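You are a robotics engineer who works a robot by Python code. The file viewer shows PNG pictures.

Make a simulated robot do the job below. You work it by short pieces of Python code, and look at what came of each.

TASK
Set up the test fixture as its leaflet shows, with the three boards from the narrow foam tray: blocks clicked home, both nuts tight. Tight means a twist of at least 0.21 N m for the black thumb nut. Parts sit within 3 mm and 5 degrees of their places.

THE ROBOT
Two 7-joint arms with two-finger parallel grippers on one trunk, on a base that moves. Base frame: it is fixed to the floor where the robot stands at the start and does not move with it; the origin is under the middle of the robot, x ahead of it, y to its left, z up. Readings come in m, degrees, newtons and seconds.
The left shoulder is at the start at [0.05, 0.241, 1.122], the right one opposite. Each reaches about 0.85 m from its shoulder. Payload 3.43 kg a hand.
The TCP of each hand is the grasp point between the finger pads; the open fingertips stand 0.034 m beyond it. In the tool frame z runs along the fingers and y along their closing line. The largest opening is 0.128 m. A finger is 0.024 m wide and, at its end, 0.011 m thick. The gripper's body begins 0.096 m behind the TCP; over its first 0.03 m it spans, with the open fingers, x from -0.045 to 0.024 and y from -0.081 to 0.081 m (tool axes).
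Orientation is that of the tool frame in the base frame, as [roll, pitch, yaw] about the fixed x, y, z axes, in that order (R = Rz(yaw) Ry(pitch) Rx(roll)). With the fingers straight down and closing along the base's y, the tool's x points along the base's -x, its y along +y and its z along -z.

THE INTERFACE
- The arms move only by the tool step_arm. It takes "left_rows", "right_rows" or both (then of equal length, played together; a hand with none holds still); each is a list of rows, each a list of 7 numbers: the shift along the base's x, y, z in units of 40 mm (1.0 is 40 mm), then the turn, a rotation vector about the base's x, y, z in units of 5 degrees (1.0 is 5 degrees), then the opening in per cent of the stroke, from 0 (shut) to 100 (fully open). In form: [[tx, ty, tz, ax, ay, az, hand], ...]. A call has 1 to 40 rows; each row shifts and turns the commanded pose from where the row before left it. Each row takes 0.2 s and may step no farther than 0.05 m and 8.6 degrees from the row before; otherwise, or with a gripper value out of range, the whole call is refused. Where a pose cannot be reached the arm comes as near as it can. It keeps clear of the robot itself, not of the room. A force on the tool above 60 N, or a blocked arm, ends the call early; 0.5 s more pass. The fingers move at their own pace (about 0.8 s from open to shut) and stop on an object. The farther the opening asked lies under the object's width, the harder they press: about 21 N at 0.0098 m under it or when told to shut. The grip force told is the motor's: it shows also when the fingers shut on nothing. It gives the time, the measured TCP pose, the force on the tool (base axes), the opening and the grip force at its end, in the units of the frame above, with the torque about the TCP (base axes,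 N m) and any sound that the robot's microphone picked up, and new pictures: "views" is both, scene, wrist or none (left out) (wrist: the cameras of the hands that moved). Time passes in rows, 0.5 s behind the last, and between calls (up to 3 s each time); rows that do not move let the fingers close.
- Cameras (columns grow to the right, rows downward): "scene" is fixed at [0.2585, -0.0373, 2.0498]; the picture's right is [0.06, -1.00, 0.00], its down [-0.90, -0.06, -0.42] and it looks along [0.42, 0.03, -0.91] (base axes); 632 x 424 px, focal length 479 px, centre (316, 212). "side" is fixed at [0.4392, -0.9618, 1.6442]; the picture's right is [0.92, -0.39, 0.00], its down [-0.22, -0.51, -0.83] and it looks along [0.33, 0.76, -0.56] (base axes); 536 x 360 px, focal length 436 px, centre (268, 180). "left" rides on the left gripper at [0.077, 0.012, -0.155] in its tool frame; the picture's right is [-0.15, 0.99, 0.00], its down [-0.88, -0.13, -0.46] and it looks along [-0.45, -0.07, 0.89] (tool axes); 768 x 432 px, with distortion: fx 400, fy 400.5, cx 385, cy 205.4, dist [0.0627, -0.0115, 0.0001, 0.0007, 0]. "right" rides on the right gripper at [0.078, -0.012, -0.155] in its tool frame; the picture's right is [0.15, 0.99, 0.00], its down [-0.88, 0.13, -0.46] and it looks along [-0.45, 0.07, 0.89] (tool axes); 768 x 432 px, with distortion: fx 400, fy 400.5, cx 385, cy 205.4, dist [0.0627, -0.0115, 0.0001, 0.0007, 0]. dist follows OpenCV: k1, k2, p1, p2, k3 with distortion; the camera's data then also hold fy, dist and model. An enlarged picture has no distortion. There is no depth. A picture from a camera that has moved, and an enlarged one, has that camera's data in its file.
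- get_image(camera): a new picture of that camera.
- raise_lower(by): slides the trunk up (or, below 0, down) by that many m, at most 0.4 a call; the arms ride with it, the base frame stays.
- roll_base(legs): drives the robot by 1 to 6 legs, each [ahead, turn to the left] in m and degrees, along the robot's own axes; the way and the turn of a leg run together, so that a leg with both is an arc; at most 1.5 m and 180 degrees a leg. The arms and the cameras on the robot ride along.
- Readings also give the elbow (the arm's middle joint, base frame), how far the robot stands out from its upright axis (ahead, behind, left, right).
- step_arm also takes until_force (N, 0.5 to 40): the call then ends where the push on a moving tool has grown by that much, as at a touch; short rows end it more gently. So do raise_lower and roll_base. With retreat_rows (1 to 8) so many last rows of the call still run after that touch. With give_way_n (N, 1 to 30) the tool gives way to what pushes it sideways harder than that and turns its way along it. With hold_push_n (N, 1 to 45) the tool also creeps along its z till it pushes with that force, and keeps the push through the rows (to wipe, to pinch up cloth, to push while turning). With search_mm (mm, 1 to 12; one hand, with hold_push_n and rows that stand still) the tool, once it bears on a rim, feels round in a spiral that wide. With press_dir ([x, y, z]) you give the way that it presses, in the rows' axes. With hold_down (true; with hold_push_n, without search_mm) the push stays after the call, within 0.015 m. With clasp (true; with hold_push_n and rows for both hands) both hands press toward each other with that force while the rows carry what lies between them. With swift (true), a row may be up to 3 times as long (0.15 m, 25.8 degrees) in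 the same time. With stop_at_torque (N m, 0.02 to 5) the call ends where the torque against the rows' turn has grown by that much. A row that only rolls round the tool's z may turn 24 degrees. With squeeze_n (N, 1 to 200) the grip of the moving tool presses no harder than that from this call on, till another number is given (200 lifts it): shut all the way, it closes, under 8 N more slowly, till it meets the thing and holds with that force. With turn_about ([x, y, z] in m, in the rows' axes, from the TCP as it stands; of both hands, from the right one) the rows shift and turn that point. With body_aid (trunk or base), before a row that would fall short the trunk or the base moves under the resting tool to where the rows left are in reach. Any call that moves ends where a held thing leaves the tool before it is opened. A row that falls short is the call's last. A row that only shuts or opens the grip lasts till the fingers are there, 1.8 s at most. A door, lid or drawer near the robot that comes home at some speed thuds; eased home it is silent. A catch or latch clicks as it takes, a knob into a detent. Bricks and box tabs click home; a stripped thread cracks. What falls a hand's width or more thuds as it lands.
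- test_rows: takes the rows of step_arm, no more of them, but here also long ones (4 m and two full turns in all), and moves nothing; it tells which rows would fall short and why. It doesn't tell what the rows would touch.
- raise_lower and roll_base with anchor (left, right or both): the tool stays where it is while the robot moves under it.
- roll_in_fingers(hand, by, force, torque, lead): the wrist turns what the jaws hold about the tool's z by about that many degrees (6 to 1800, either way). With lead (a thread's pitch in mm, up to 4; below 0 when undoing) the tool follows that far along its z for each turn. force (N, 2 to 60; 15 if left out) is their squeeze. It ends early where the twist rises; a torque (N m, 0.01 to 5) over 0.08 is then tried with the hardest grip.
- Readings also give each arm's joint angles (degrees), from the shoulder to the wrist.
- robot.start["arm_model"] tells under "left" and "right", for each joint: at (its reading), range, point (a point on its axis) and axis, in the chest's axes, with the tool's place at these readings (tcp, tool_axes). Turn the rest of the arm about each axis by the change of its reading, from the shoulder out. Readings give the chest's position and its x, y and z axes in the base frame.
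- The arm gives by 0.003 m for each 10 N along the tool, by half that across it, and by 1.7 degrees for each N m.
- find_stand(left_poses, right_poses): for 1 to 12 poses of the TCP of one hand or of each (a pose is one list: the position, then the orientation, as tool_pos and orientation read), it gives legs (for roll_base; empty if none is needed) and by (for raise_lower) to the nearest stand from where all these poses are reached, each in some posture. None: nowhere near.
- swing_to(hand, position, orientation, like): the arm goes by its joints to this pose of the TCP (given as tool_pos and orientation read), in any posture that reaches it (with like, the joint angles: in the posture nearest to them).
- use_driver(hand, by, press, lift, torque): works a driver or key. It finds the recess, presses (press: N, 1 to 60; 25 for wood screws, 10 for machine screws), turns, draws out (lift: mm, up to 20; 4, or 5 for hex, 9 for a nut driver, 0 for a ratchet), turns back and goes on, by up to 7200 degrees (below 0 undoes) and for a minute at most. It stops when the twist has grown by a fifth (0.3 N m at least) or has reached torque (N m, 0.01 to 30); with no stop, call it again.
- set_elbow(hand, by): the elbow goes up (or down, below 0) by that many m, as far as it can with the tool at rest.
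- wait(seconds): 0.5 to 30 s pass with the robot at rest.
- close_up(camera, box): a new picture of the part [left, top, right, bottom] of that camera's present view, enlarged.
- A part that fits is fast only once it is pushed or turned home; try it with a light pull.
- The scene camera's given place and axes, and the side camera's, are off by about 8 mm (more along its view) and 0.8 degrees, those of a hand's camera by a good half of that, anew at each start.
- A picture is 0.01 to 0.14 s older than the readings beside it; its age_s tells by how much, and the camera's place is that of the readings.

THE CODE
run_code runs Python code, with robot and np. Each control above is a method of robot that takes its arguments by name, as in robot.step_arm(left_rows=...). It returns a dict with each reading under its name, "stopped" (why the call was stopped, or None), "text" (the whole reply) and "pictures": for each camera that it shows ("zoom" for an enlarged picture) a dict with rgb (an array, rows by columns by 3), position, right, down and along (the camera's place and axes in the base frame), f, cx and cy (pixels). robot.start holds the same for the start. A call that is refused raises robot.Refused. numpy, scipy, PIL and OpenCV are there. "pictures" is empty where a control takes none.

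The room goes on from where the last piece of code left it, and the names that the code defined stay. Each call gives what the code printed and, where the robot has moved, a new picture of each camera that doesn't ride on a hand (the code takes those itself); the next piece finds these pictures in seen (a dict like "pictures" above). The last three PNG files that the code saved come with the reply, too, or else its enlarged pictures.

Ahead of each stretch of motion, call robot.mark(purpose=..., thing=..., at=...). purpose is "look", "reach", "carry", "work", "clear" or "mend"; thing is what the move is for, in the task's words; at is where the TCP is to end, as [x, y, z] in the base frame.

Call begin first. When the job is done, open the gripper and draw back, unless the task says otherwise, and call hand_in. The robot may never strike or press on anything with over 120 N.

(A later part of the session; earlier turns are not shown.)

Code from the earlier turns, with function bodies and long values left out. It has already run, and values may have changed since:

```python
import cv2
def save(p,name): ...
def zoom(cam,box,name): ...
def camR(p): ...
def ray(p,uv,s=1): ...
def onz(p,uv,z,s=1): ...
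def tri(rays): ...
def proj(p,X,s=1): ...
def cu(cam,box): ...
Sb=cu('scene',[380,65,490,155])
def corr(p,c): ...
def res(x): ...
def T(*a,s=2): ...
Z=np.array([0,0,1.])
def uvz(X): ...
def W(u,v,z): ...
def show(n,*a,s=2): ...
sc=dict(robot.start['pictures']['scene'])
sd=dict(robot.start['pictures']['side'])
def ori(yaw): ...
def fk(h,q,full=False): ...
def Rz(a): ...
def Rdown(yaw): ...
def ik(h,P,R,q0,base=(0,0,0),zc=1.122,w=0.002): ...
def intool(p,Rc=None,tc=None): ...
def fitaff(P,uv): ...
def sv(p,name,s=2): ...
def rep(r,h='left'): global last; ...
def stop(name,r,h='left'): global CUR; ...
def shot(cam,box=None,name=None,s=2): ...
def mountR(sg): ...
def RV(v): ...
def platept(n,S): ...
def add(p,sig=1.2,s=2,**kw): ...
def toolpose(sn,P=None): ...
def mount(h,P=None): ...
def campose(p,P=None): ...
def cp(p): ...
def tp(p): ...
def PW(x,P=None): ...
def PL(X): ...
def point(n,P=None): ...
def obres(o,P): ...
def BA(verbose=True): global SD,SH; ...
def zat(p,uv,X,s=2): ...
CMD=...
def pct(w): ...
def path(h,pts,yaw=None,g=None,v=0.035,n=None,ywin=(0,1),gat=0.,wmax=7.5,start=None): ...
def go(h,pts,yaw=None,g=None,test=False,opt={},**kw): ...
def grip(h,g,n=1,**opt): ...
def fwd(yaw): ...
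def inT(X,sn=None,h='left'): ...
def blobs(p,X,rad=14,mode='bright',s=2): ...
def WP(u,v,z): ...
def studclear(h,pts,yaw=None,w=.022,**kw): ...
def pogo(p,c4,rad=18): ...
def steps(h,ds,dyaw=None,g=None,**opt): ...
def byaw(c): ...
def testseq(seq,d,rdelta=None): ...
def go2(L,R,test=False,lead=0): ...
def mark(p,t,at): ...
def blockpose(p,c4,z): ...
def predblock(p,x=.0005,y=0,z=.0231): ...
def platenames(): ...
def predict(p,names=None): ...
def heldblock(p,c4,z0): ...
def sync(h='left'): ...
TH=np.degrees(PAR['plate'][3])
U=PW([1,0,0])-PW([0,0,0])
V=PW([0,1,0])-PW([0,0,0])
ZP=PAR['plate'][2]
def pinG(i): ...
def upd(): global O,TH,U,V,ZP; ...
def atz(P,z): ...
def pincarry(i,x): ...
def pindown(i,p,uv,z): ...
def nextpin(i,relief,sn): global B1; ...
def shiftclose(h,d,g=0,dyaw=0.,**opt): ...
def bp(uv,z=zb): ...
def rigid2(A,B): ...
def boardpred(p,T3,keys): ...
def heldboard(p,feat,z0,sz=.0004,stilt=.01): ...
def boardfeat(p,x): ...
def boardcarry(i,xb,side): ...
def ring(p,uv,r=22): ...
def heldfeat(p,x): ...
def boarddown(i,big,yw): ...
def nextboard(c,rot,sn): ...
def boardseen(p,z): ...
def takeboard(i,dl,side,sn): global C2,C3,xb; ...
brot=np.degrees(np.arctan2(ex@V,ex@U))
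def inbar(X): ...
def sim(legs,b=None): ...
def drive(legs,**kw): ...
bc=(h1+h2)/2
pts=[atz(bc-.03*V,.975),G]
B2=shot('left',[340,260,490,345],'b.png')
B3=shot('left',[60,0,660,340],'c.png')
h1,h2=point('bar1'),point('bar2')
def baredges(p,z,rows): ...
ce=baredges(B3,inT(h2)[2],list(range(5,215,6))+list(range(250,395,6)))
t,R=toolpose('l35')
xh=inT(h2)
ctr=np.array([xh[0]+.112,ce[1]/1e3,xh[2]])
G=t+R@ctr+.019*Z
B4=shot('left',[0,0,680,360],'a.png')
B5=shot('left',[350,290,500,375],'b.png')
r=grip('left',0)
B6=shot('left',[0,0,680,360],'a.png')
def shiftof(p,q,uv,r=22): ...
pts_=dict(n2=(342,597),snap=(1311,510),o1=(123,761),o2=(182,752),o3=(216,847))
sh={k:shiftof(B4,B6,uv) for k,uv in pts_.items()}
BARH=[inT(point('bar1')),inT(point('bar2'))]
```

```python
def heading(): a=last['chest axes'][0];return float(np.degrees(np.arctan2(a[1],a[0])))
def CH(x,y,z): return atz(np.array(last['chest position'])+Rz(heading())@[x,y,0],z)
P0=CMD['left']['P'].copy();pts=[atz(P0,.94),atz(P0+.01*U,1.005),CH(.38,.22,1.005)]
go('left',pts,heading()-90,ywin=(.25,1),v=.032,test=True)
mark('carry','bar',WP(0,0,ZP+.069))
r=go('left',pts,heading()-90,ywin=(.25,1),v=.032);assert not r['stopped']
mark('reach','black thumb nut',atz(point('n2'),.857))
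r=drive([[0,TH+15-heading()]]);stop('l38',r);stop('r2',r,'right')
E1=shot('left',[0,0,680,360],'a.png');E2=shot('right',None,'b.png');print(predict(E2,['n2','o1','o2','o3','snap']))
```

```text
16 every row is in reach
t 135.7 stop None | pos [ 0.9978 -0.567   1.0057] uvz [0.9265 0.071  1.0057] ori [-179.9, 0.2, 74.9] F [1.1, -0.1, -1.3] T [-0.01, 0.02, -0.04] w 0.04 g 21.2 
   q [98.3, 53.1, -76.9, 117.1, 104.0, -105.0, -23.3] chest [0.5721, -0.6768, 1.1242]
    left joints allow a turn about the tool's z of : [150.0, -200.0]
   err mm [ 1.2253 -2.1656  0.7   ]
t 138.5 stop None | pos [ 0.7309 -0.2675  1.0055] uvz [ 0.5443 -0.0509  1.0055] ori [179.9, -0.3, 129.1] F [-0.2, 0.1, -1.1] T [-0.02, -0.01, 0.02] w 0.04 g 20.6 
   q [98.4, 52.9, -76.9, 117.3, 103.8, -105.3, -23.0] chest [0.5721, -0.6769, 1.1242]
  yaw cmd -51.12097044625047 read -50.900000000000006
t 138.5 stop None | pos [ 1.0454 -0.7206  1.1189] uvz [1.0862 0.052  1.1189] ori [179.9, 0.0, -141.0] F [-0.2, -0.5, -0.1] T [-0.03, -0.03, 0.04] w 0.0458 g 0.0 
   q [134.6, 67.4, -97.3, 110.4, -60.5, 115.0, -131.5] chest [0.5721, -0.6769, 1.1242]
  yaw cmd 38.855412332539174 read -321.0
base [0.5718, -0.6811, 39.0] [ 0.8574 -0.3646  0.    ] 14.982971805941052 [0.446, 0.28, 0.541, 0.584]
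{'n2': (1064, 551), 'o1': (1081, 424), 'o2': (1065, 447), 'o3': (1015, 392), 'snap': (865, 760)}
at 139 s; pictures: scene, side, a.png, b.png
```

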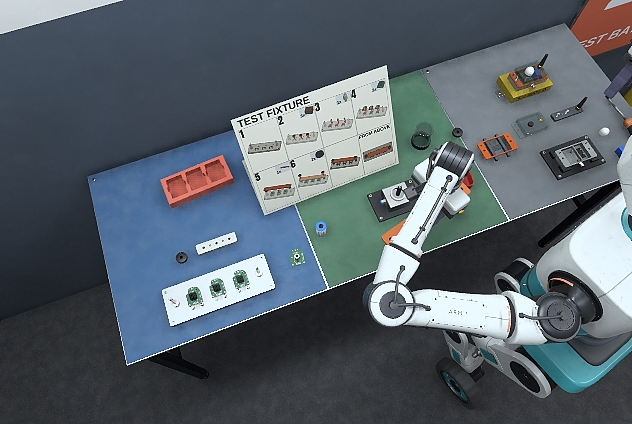

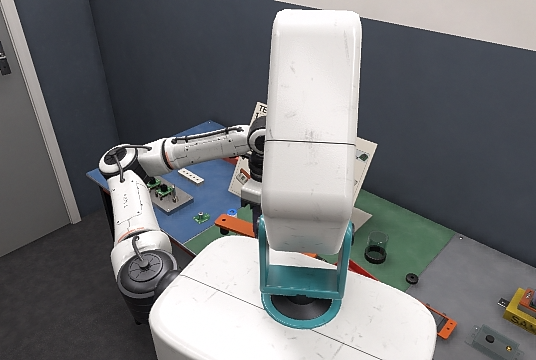

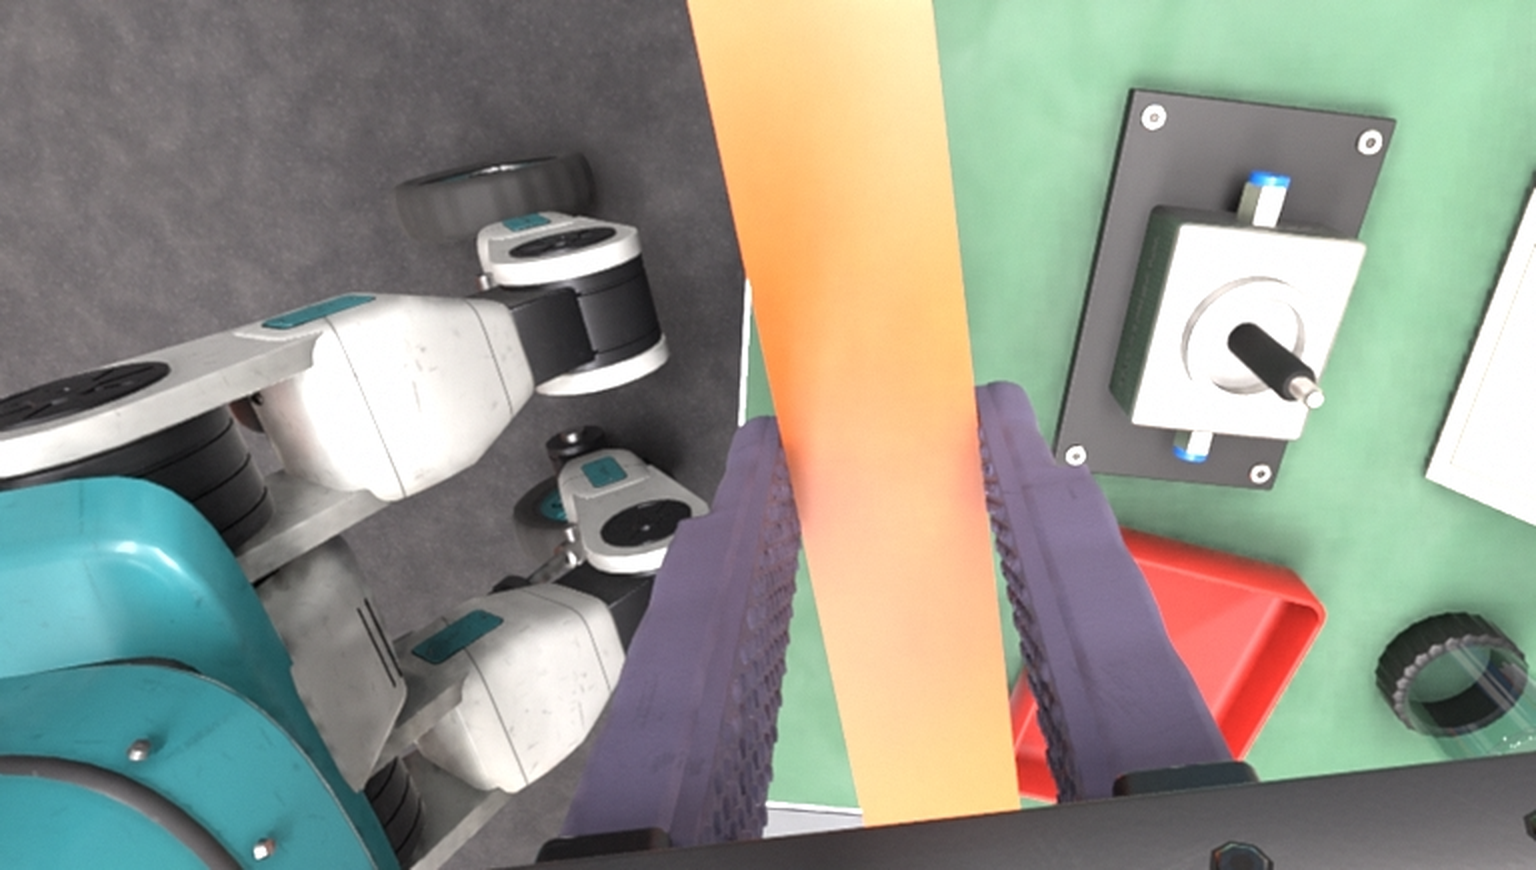

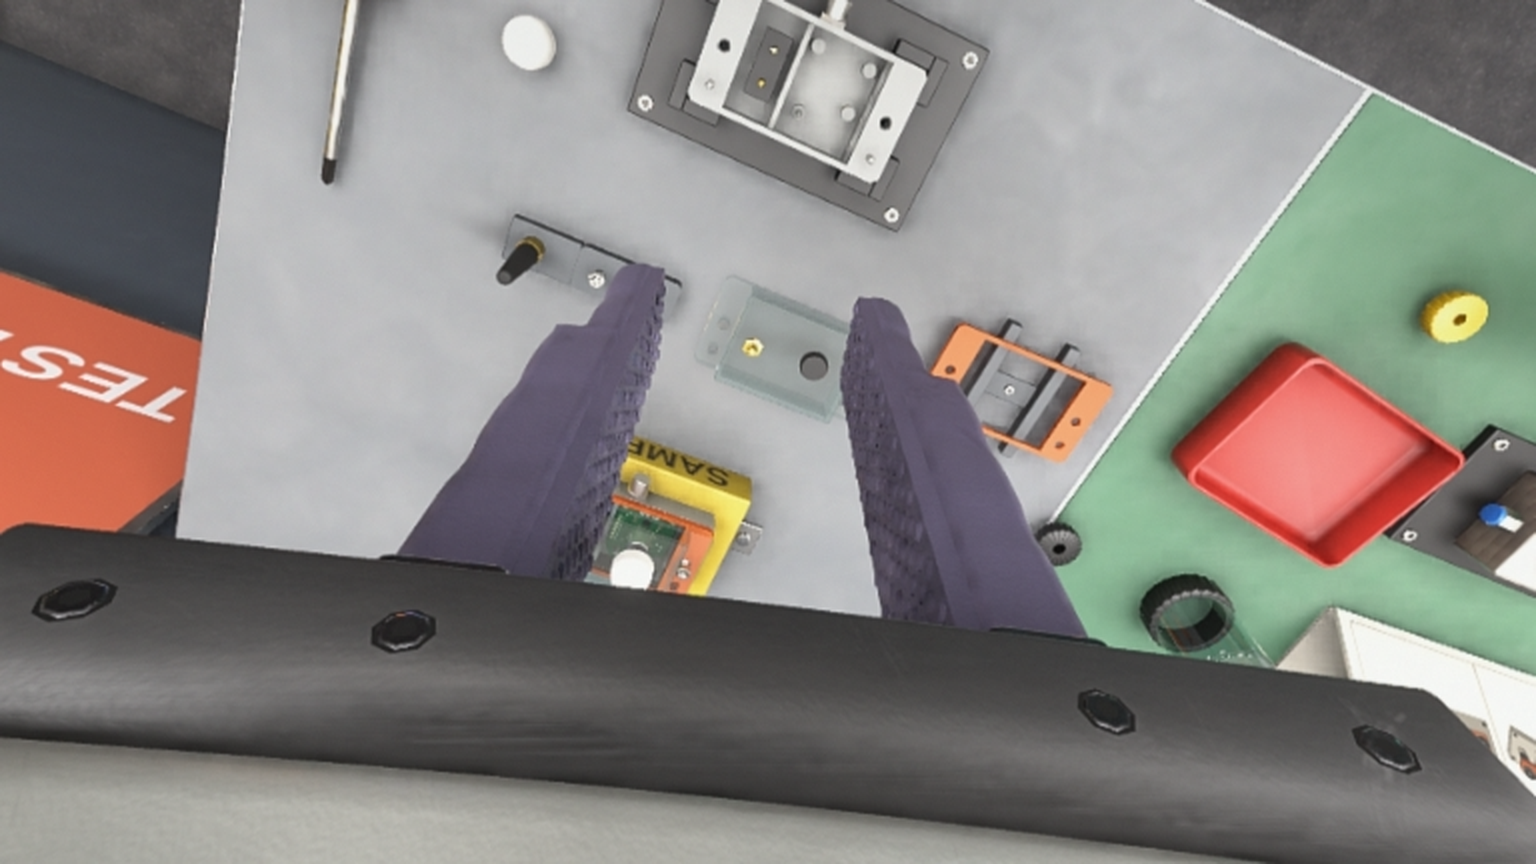

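```python
E3=shot('right',[300,110,600,290],'a.png');print(predict(E3,['n2','o1','o2','o3']))
G=atz(point('n2'),.90);pts=[atz(G,1.0),G]
go('right',pts,test=True)
mark('reach','black thumb nut',atz(G,.859))
r=go('right',pts);stop('r3',r,'right')
B1=shot('right',[80,0,700,330],'b.png');B2=shot('right',[310,80,470,190],'c.png');print(predict(B1,['n2','o1','o2','o3','snap']),predict(B2,['n2']))
```

```text
{'n2': (1168, 796), 'o1': (1209, 491), 'o2': (1171, 547), 'o3': (1052, 415)}
14 every row is in reach
t 141.7 stop None | pos [ 1.0691 -0.3996  0.8995] uvz [0.8026 0.2043 0.8995] ori [179.9, 0.0, -141.0] F [-1.1, -0.2, 0.2] T [0.0, 0.01, 0.02] w 0.0458 g 0.2 
   q [100.3, 15.7, -106.3, 66.8, -75.4, 81.8, -131.4] chest [0.5726, -0.6769, 1.125]
    right joints allow a turn about the tool's z of : [310.0, -40.0]
   err mm [-1.5452 -0.6192 -0.5   ]
{'n2': (738, 386)} {'n2': (668, 527)}
at 142 s; pictures: scene, side, a.png, b.png, c.png
```

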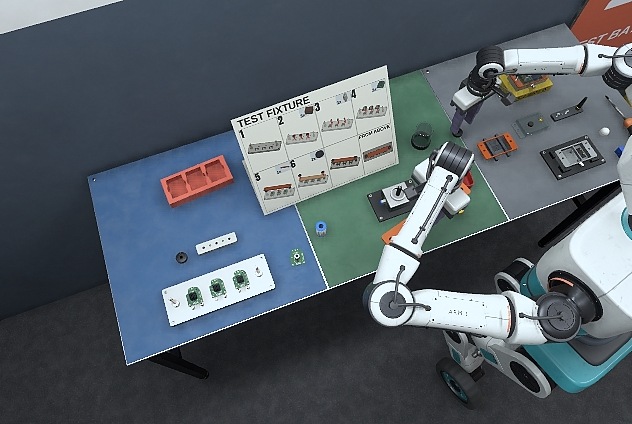

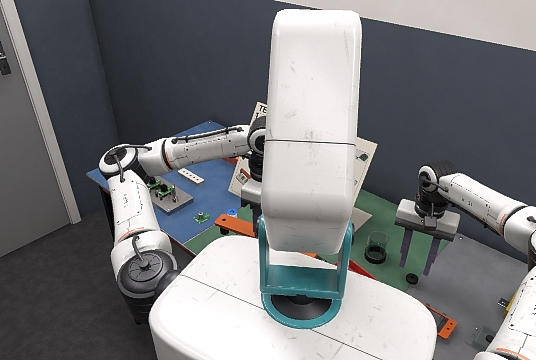

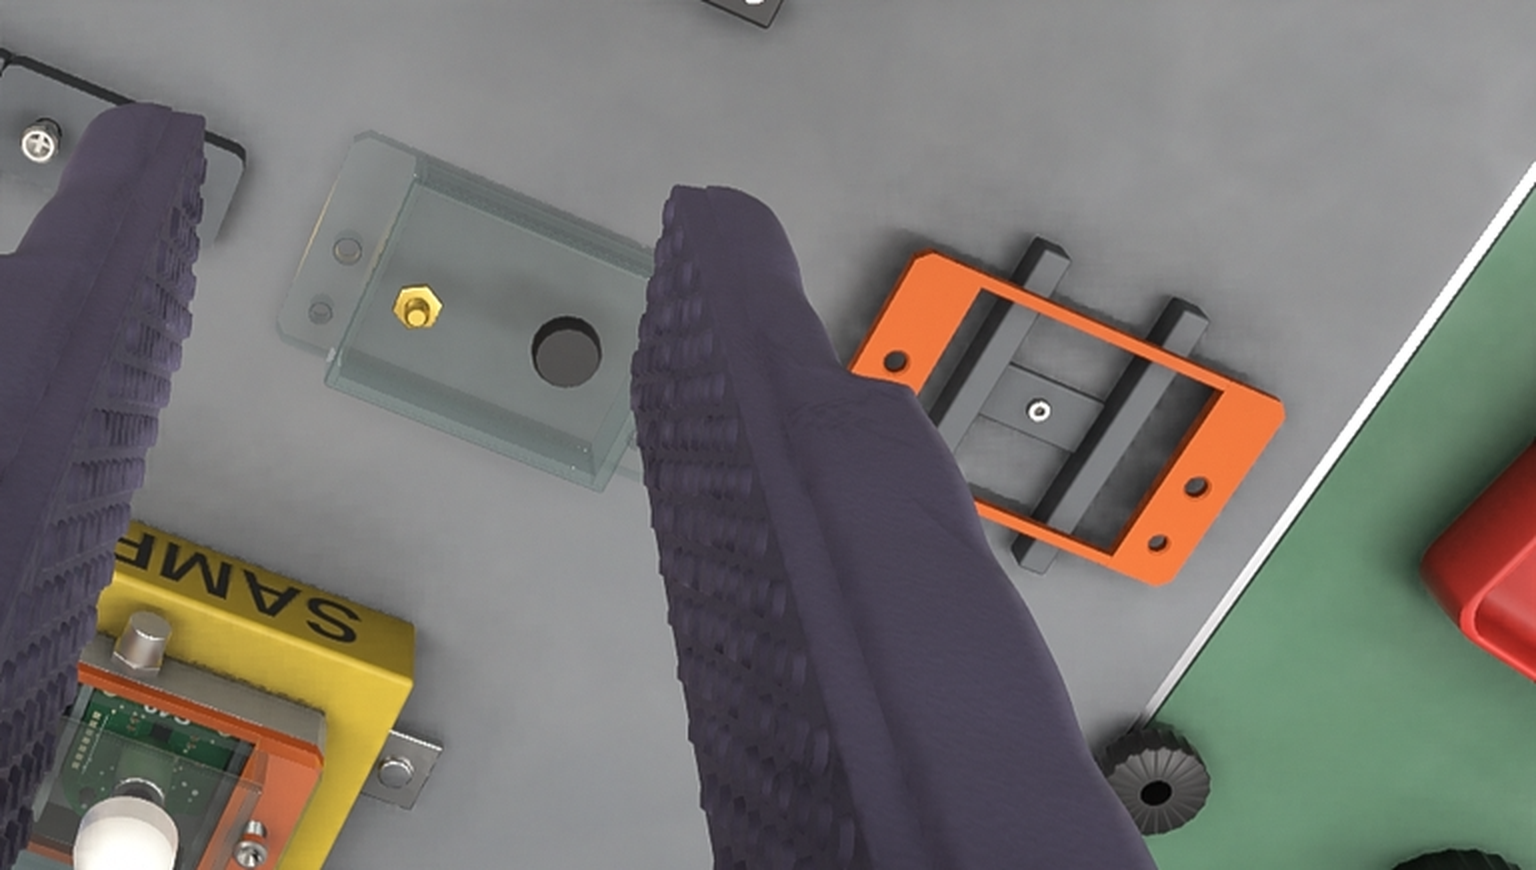

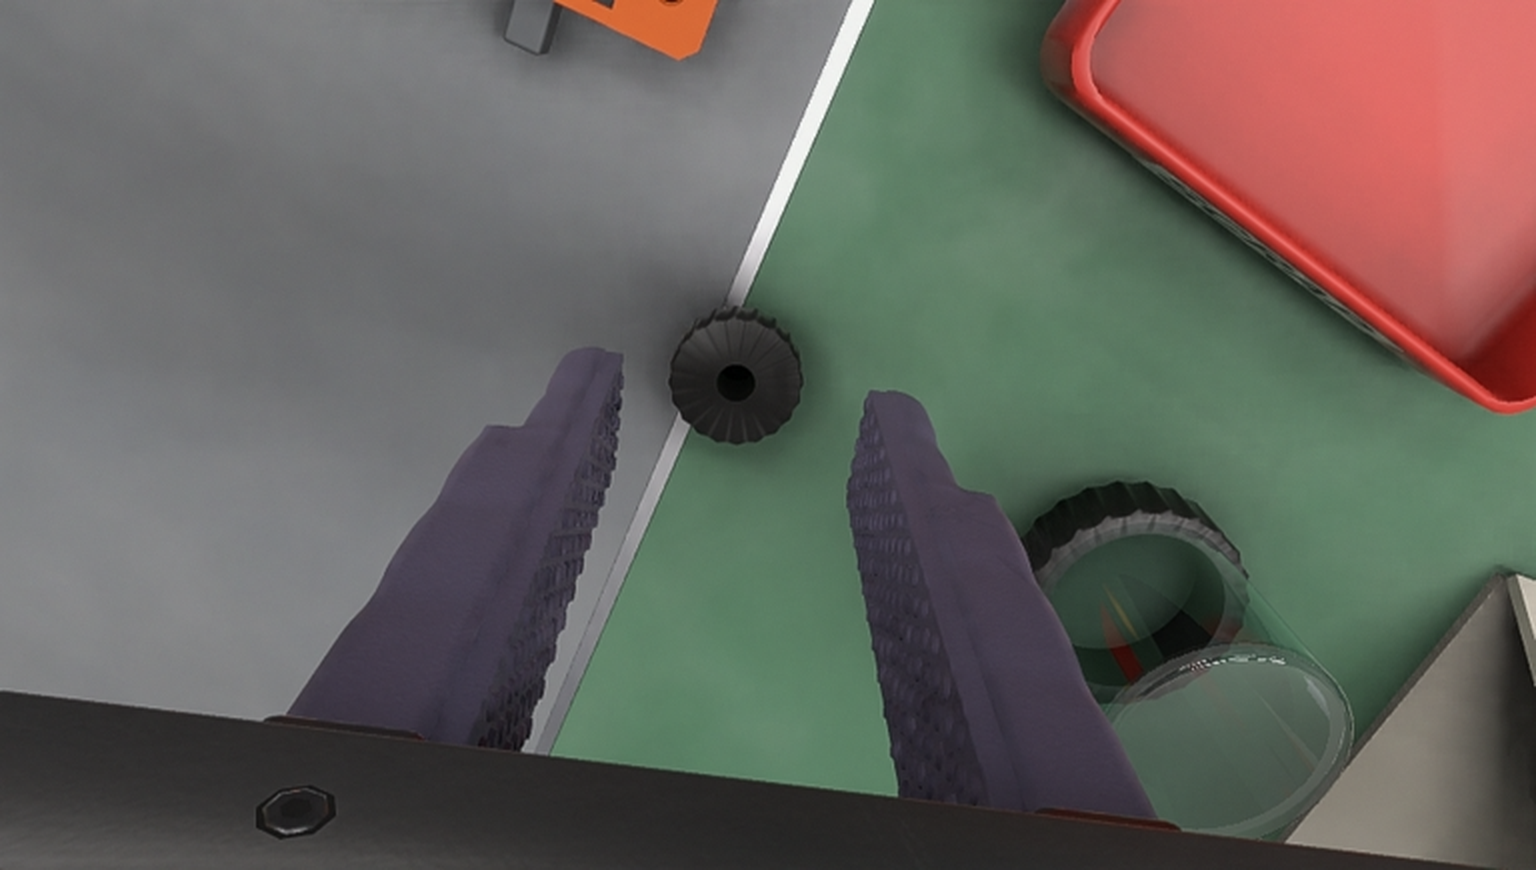

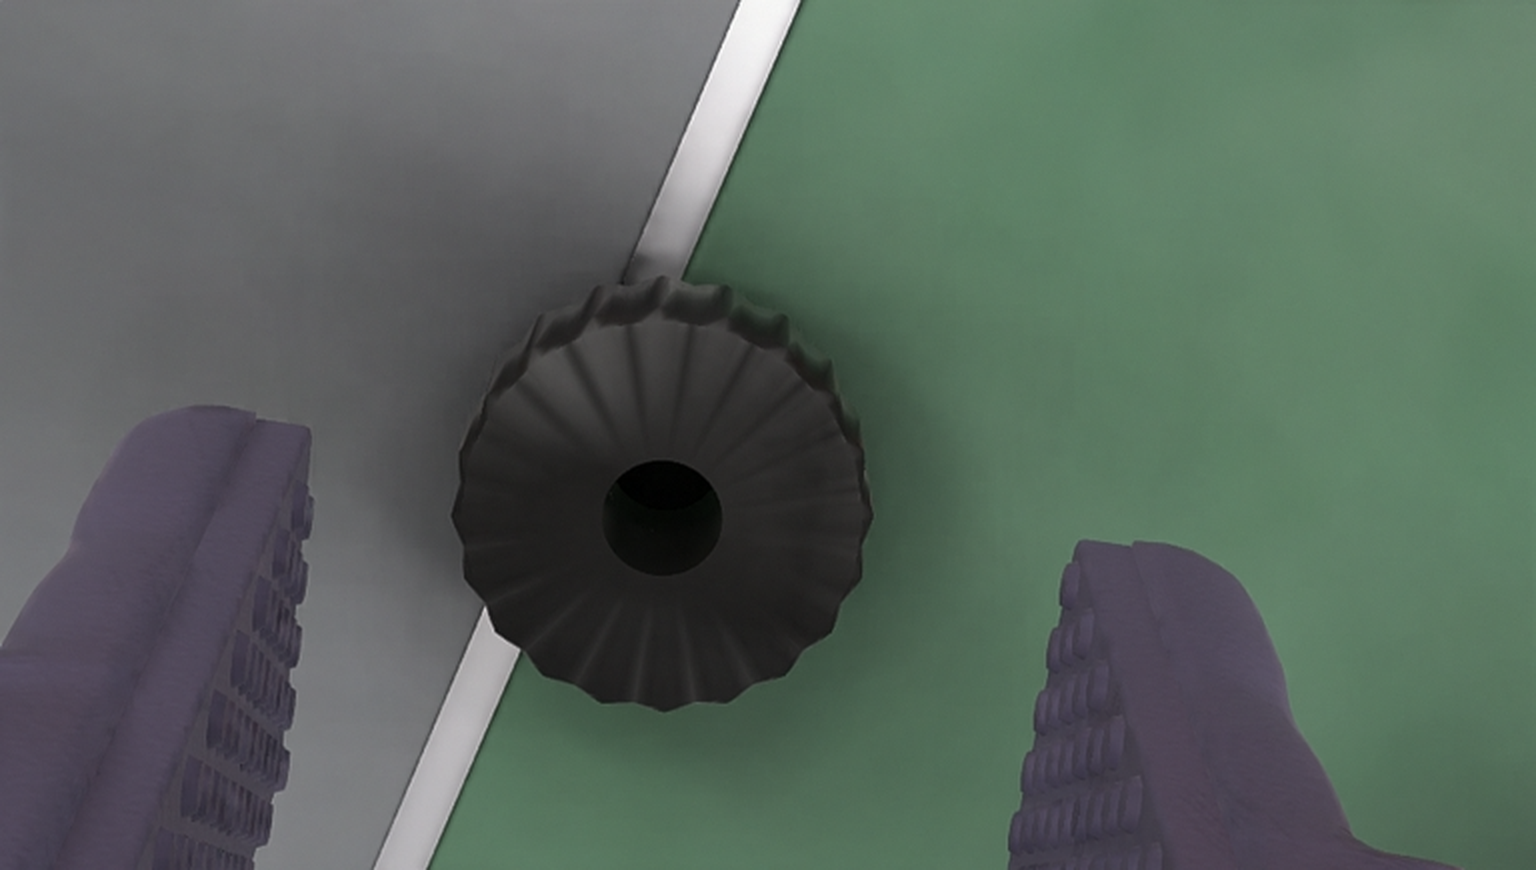

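```python
add(E3,n2=(1156,793),o1=(1197,486),o2=(1158,542),o3=(1039,411));add(B2,sig=2,n2=(663,518));add(B2,sig=4,f_pm=(312,426),f_pp=(1077,539))
BA();upd()
xn=inT(point('n2'),h='right');print(xn*1e3,uvz(point('n2')),'dia',np.linalg.norm(onz(cp(B2),(451,517),point('n2')[2],2)-onz(cp(B2),(874,517),point('n2')[2],2)),'hole',np.linalg.norm(onz(cp(B2),(603,518),point('n2')[2],2)-onz(cp(B2),(722,518),point('n2')[2],2)))
a=onz(cp(B2),(661,308),point('n2')[2],2);print('knurl height',a[2]-zat(B2,(664,275),a))
CMD['right']['P']=.6*toolpose('r3')[0]+.4*CMD['right']['P']
G=point('n2')+.0245*Z
r=go('right',[G],n=5);stop('r4',r,'right')
B2=shot('right',[310,110,470,220],'c.png')
def darkhole(p,uv,r=70):
    u,v=(np.array(uv)//2).astype(int);r//=1;g=cv2.GaussianBlur(p['rgb'].astype(np.float32)[...,0],(0,0),.7)
    c=np.array([u,v],float)
    for it in range(3):
        pts=[]
        for a in np.linspace(0,2*np.pi,72,endpoint=False):
            rr=np.arange(16,52,.25);x=c[0]+rr*np.cos(a);y=c[1]+rr*np.sin(a);pr=cv2.remap(g,x[None].astype(np.float32),y[None].astype(np.float32),cv2.INTER_LINEAR)[0]
            d=np.abs(pr[8:]-pr[:-8]);k=d.argmax()+4;pts.append((x[k],y[k]))
        pts=np.array(pts,np.float32);e=cv2.fitEllipse(pts);rad=np.linalg.norm(pts-e[0],axis=1);ok=np.abs(rad-np.median(rad))<4;e=cv2.fitEllipse(pts[ok]);c=np.array(e[0])
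    return (c+.5)*2-.5,e[1]
uv,ax=darkhole(B2,predict(B2,['n2'])['n2']);print(uv,ax,onz(tp(B2),uv,r['right_tool_pos'][2]-point('n2')[2],2)*1e3)
```

```text
chi2 490.5 n 686 bad [('scene', None, 'p1a', array([-2.1, -2.7])), ('scene', None, 'A3', array([0.6, 3.4])), ('left', 'l1', 'pin1', array([-0.4,  3.9]))]
left [ 9.087  -2.1348 -2.1797] [ 0.1924 -0.096   0.5969] sd [0.2168 0.149  0.6912] [0.0325 0.0491 0.035 ]
right [-5.0932  5.2392 -0.3693] [ 0.1282  0.0764 -0.0881] sd [0.3549 0.3192 0.7065] [0.0778 0.0853 0.0584]
plate [0.5559 0.2504 0.8357] 24.012256826817815 [0.0001 0.0001 0.0007 0.0006]
{'pitch': np.float64(61.97), 'su': np.float64(112.04), 'sh': np.float64(62.55), 'cu': np.float64(130.91), 'cv': np.float64(40.95), 'ch': np.float64(1.8), 'hu': np.float64(10.52), 'hv': np.float64(13.51), 'pu': np.float64(11.99), 'pv': np.float64(-25.89), 'ph': np.float64(21.87), 'gu': np.float64(-2.99), 'gd': np.float64(4.99), 'gv': np.float64(-6.93), 'gh': np.float64(5.74)} [ 0.0118  0.0008  0.0341 -0.0001]
[-1.3309 -0.9794 65.2658] [0.8032 0.206  0.8349] dia 0.03049592982059587 hole 0.008580507020186496
knurl height 0.009115245873142053
t 143.0 stop None | pos [ 1.0695 -0.3996  0.8596] uvz [0.8028 0.2047 0.8596] ori [179.9, 0.0, -141.0] F [0.0, -1.0, -0.6] T [-0.03, -0.02, 0.01] w 0.0458 g 0.1 
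   q [96.4, 15.3, -107.6, 66.3, -77.7, 78.1, -131.4] chest [0.5725, -0.6769, 1.125]
    right joints allow a turn about the tool's z of : [310.0, -40.0]
   err mm [-1.3525 -0.2176  0.2401]
[655.4116 473.1674] (66.14581298828125, 71.2129135131836) [ 0.0714 -0.8423 24.7401]
at 143 s; pictures: scene, side, c.png
```

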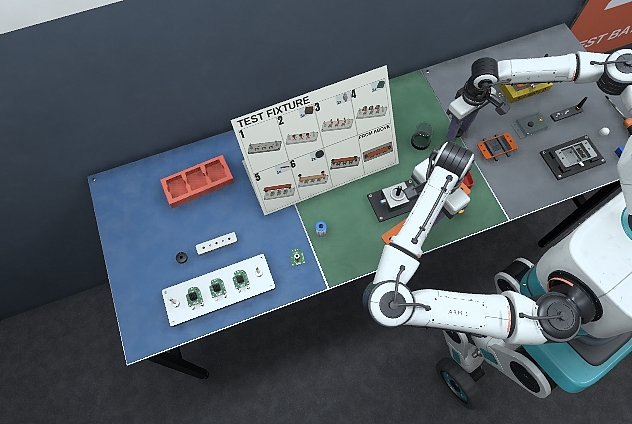

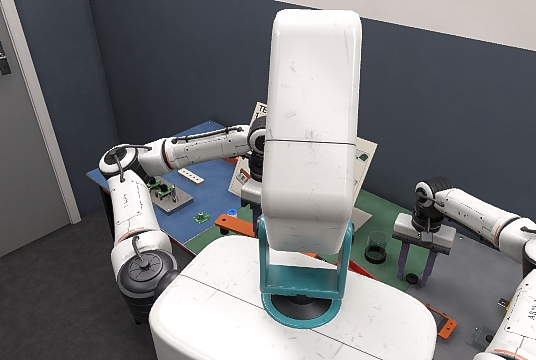

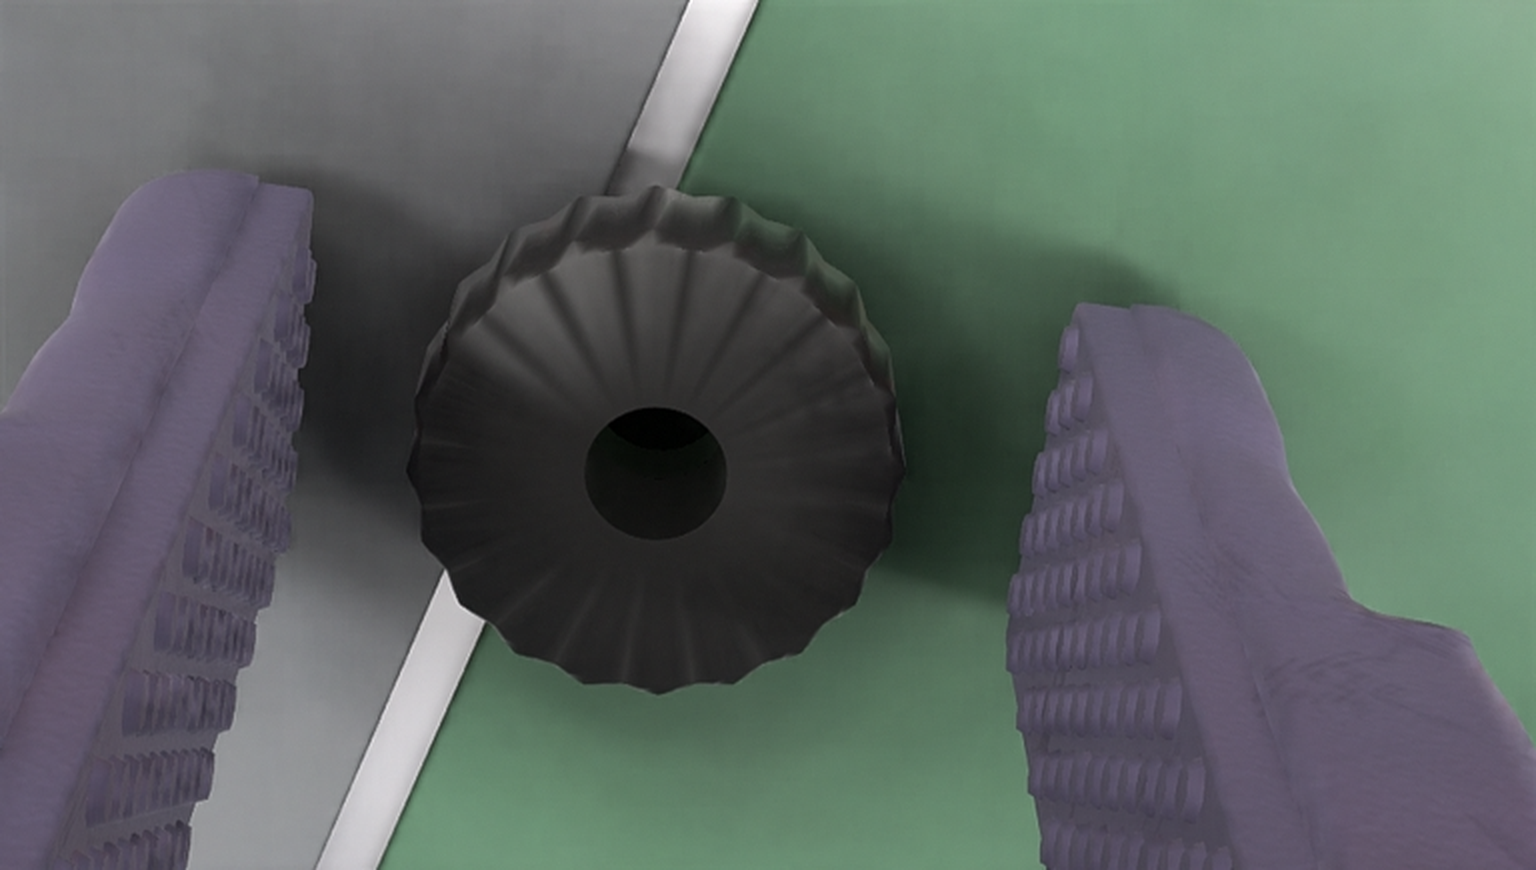

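```python
add(B2,sig=2,n2=uv);BA(False);upd();NZ=inT(point('n2'),h='right')[2];print(NZ)
r=grip('right',0);assert .027<r['right_width']<.032
N2ref=shot('right',[310,110,470,220]);print(darkhole(N2ref,(668,475)))
P0=CMD['right']['P'].copy();pts=[atz(P0,.995),CH(.38,-.22,.995)]
rows,_=path('right',pts);assert 'every row is in reach' in robot.test_rows(right_rows=rows)['text']
mark('carry','black thumb nut',pts[-1])
r=go('right',pts);assert not r['stopped'] and r['right_width']>.027
c=np.array(last['chest position']);d=WP(.10,-.40,0)-c;a=float(np.degrees(np.arctan2(d[1],d[0])))
legs=[[0,a-heading()],[float(np.linalg.norm(d[:2])),0],[0,TH-a]];print(legs);sim(legs)
mark('carry','bar',WP(0,0,ZP+.069))
r=drive(legs);stop('l39',r);stop('r5',r,'right')
E1=shot('left',[0,0,680,360],'a.png');E2=shot('right',None,'b.png');print(predict(E1));print(darkhole(shot('right',[310,110,470,220]),(668,475)))
```

```text
chi2 498.3 n 688 bad [('scene', None, 'p1a', array([-2.1, -2.7])), ('scene', None, 'A3', array([0.6, 3.5])), ('left', 'l1', 'pin1', array([-0.4,  3.9]))]
0.02517924015710573
t 144.1 stop None | pos [ 1.0697 -0.3997  0.8591] uvz [0.8029 0.2051 0.8591] ori [179.9, 0.0, -141.0] F [0.0, 0.0, -0.3] T [0.0, 0.0, 0.0] w 0.0287 g 21.2 
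   q [96.4, 15.3, -107.6, 66.2, -77.7, 78.1, -131.4] chest [0.5725, -0.6769, 1.125]
    left_mean force : [0.12, -0.06, -1.09]
    right_mean force : [0.18, -0.05, -0.16]
    right joints allow a turn about the tool's z of : [310.0, -40.0]
(array([662.8265, 488.5352]), (66.53656005859375, 71.4263916015625))
t 146.7 stop None | pos [ 1.0059 -0.6085  0.9958] uvz [0.9677 0.0619 0.9958] ori [179.9, 0.1, -141.0] F [-0.5, 0.3, 0.5] T [0.0, 0.01, -0.04] w 0.0287 g 20.5 
   q [119.1, 53.4, -103.4, 118.4, -70.2, 91.0, -117.0] chest [0.5721, -0.6777, 1.1264]
    right joints allow a turn about the tool's z of : [300.0, -50.0]
   err mm [-0.49    1.0243  0.8   ]
[[0, 77.93824338218177], [0.7554704399845515, 0], [0, -92.83836588429452]]
[ 0.8575 -0.3643] 92.9
[ 0.103  -0.4031] 92.9
[ 0.103  -0.4031] 0.1
t 158.2 stop None | pos [0.4793 0.3547 1.0053] uvz [-0.1264 -0.0275  1.0053] ori [-180.0, -0.1, 115.5] F [-0.1, -0.3, -1.5] T [0.02, 0.0, 0.0] w 0.04 g 20.6 
   q [98.1, 52.9, -76.9, 117.4, 103.7, -105.2, -23.0] chest [0.228, -0.0063, 1.1259]
  yaw cmd -64.7759541590578 read -64.5
t 158.2 stop None | pos [ 0.6657 -0.0438  0.9947] uvz [ 0.3135 -0.0193  0.9947] ori [179.9, 0.1, -154.8] F [0.5, -0.1, -0.7] T [-0.02, -0.01, -0.02] w 0.0287 g 21.1 
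   q [119.0, 53.3, -103.3, 118.3, -70.2, 91.0, -117.0] chest [0.228, -0.0063, 1.1259]
  yaw cmd 25.200428619731838 read -334.8
base [0.2281, -0.0072, 24.9] [ 0.1021 -0.4042  0.    ] 0.9049797182967794 [0.446, 0.28, 0.541, 0.542]
{'FL': (840, 284), 'BL': (1075, 253), 'FR': (919, 826), 'BR': (1092, 810), 'sL': (979, 380), 'h1': (1009, 467), 'h2': (1019, 601), 'h3': (1027, 716), 'p1a': (903, 450), 'p1b': (910, 509), 'p2a': (921, 595), 'p2b': (927, 645), 'p3a': (937, 719), 'p3b': (942, 762), 'g1a': (953, 436), 'g1b': (956, 460), 'g2a': (967, 576), 'g2b': (969, 597), 'g3a': (979, 697), 'g3b': (981, 715)}
(array([662.8045, 488.184 ]), (67.50032806396484, 69.93012237548828))
at 158 s; pictures: scene, side, a.png, b.png
```

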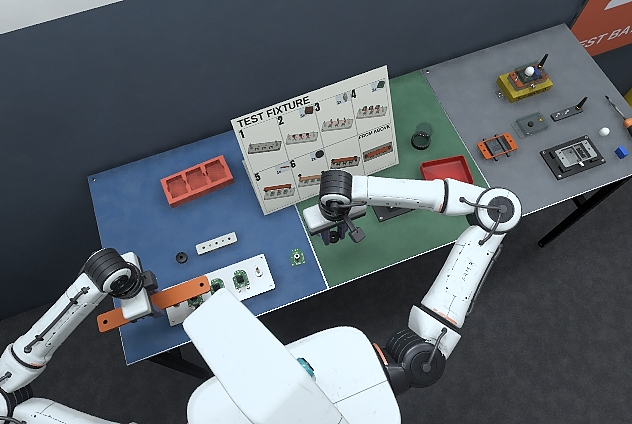

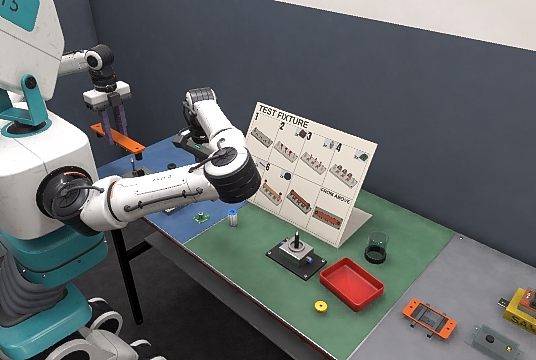

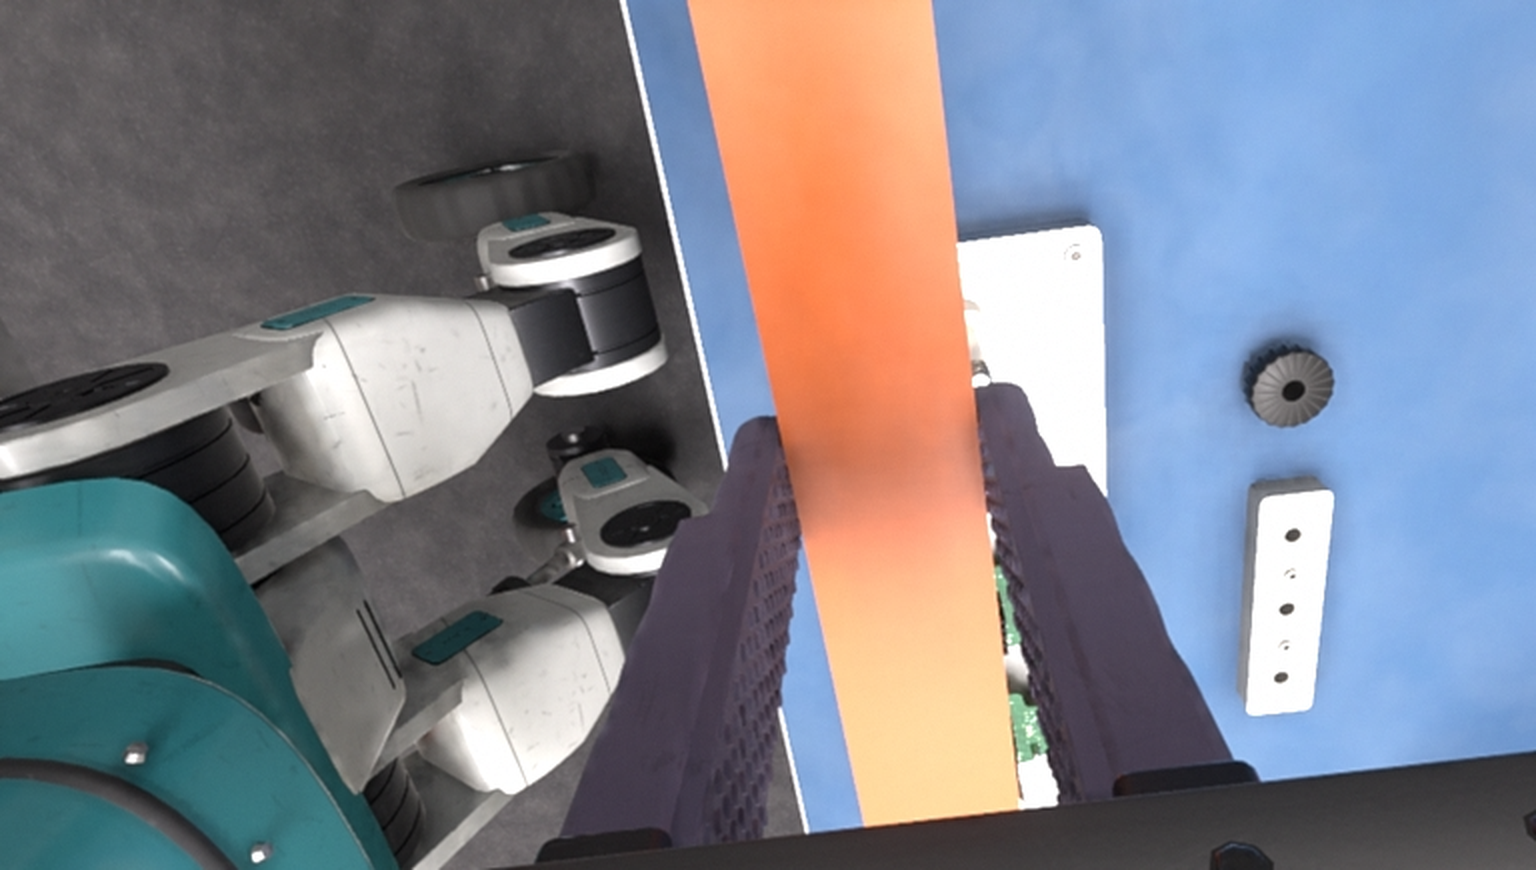

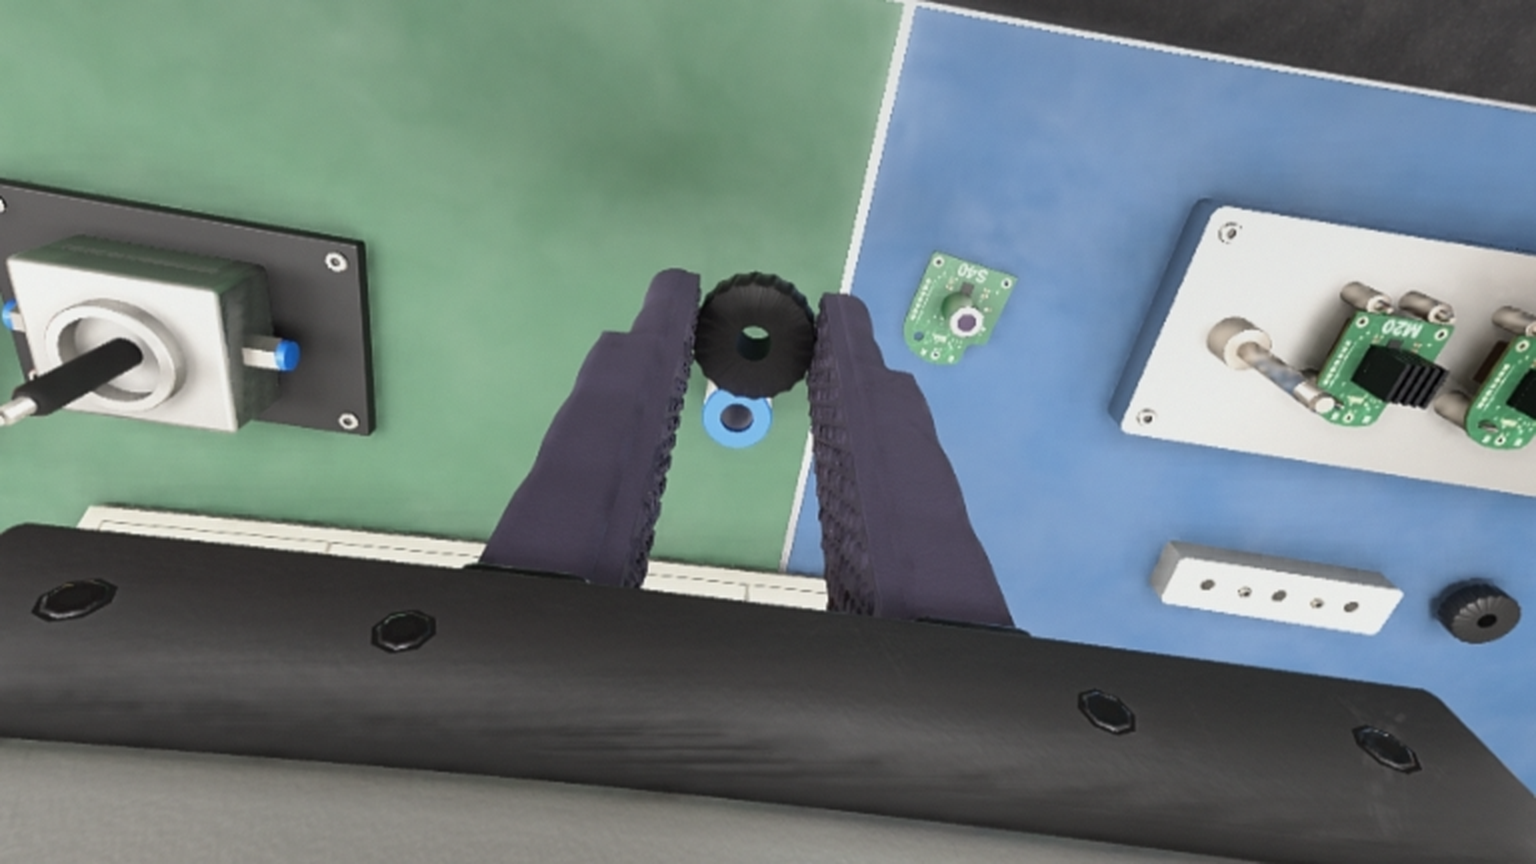

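```python
E3=shot('right',[440,80,768,340]);sv(E3,'a.png');print(predict(E3,platenames()+['n1','k1','k2','s40']))
CMD['left']['yaw']=-64.65
H=WP(.0011,-.00015,ZP+.126)
pts=[atz(H,1.005),H];rows,_=path('left',pts,TH-90+.13);assert 'every row is in reach' in robot.test_rows(left_rows=rows)['text']
mark('carry','bar',atz(H,ZP+.069))
r=go('left',pts,TH-90+.13,v=.025);stop('l40',r);stop('r6',r,'right')
C2=shot('left',[0,0,680,360],'b.png');print(predict(C2,platenames()+['n1','k1','k2']))
E4=shot('right',[440,80,768,340],'c.png')
```

```text
{'FR': (968, 127), 'BR': (835, 433), 'sR': (1118, 410), 'h1': (1530, 443), 'h2': (1312, 408), 'h3': (1089, 371), 'p2b': (1467, 299), 'p3a': (1316, 273), 'p3b': (1219, 256), 'g2a': (1442, 357), 'g2b': (1405, 351), 'g3a': (1212, 318), 'g3b': (1174, 312), 'n1': (1366, 759), 'k1': (1106, 738), 'k2': (992, 722), 's40': (536, 273)}
t 160.4 stop None | pos [0.5559 0.2501 0.9616] uvz [ 0.0003 -0.0001  0.9616] ori [-179.9, -0.1, 114.4] F [0.4, -0.2, -1.1] T [-0.01, -0.03, -0.02] w 0.04 g 20.9 
   q [94.9, 29.8, -82.6, 107.6, 97.0, -98.2, -12.3] chest [0.2281, -0.0062, 1.1259]
    left joints allow a turn about the tool's z of : [160.0, -210.0]
   err mm [-0.2594  0.7214 -0.1103]
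{'FR': (823, 679), 'BR': (1042, 653), 'sR': (936, 740), 'h1': (903, 146), 'h2': (929, 352), 'h3': (950, 522), 'p1a': (741, 89), 'p1b': (760, 185), 'p2a': (787, 321), 'p2b': (802, 399), 'p3a': (824, 510), 'p3b': (836, 574), 'g1a': (820, 89), 'g1b': (826, 128), 'g2a': (855, 310), 'g2b': (860, 341), 'g3a': (884, 490), 'g3b': (889, 517), 'n1': (1285, 12), 'k1': (1290, 304), 'k2': (1284, 412)}
at 160 s; pictures: scene, side, a.png, b.png, c.png
```

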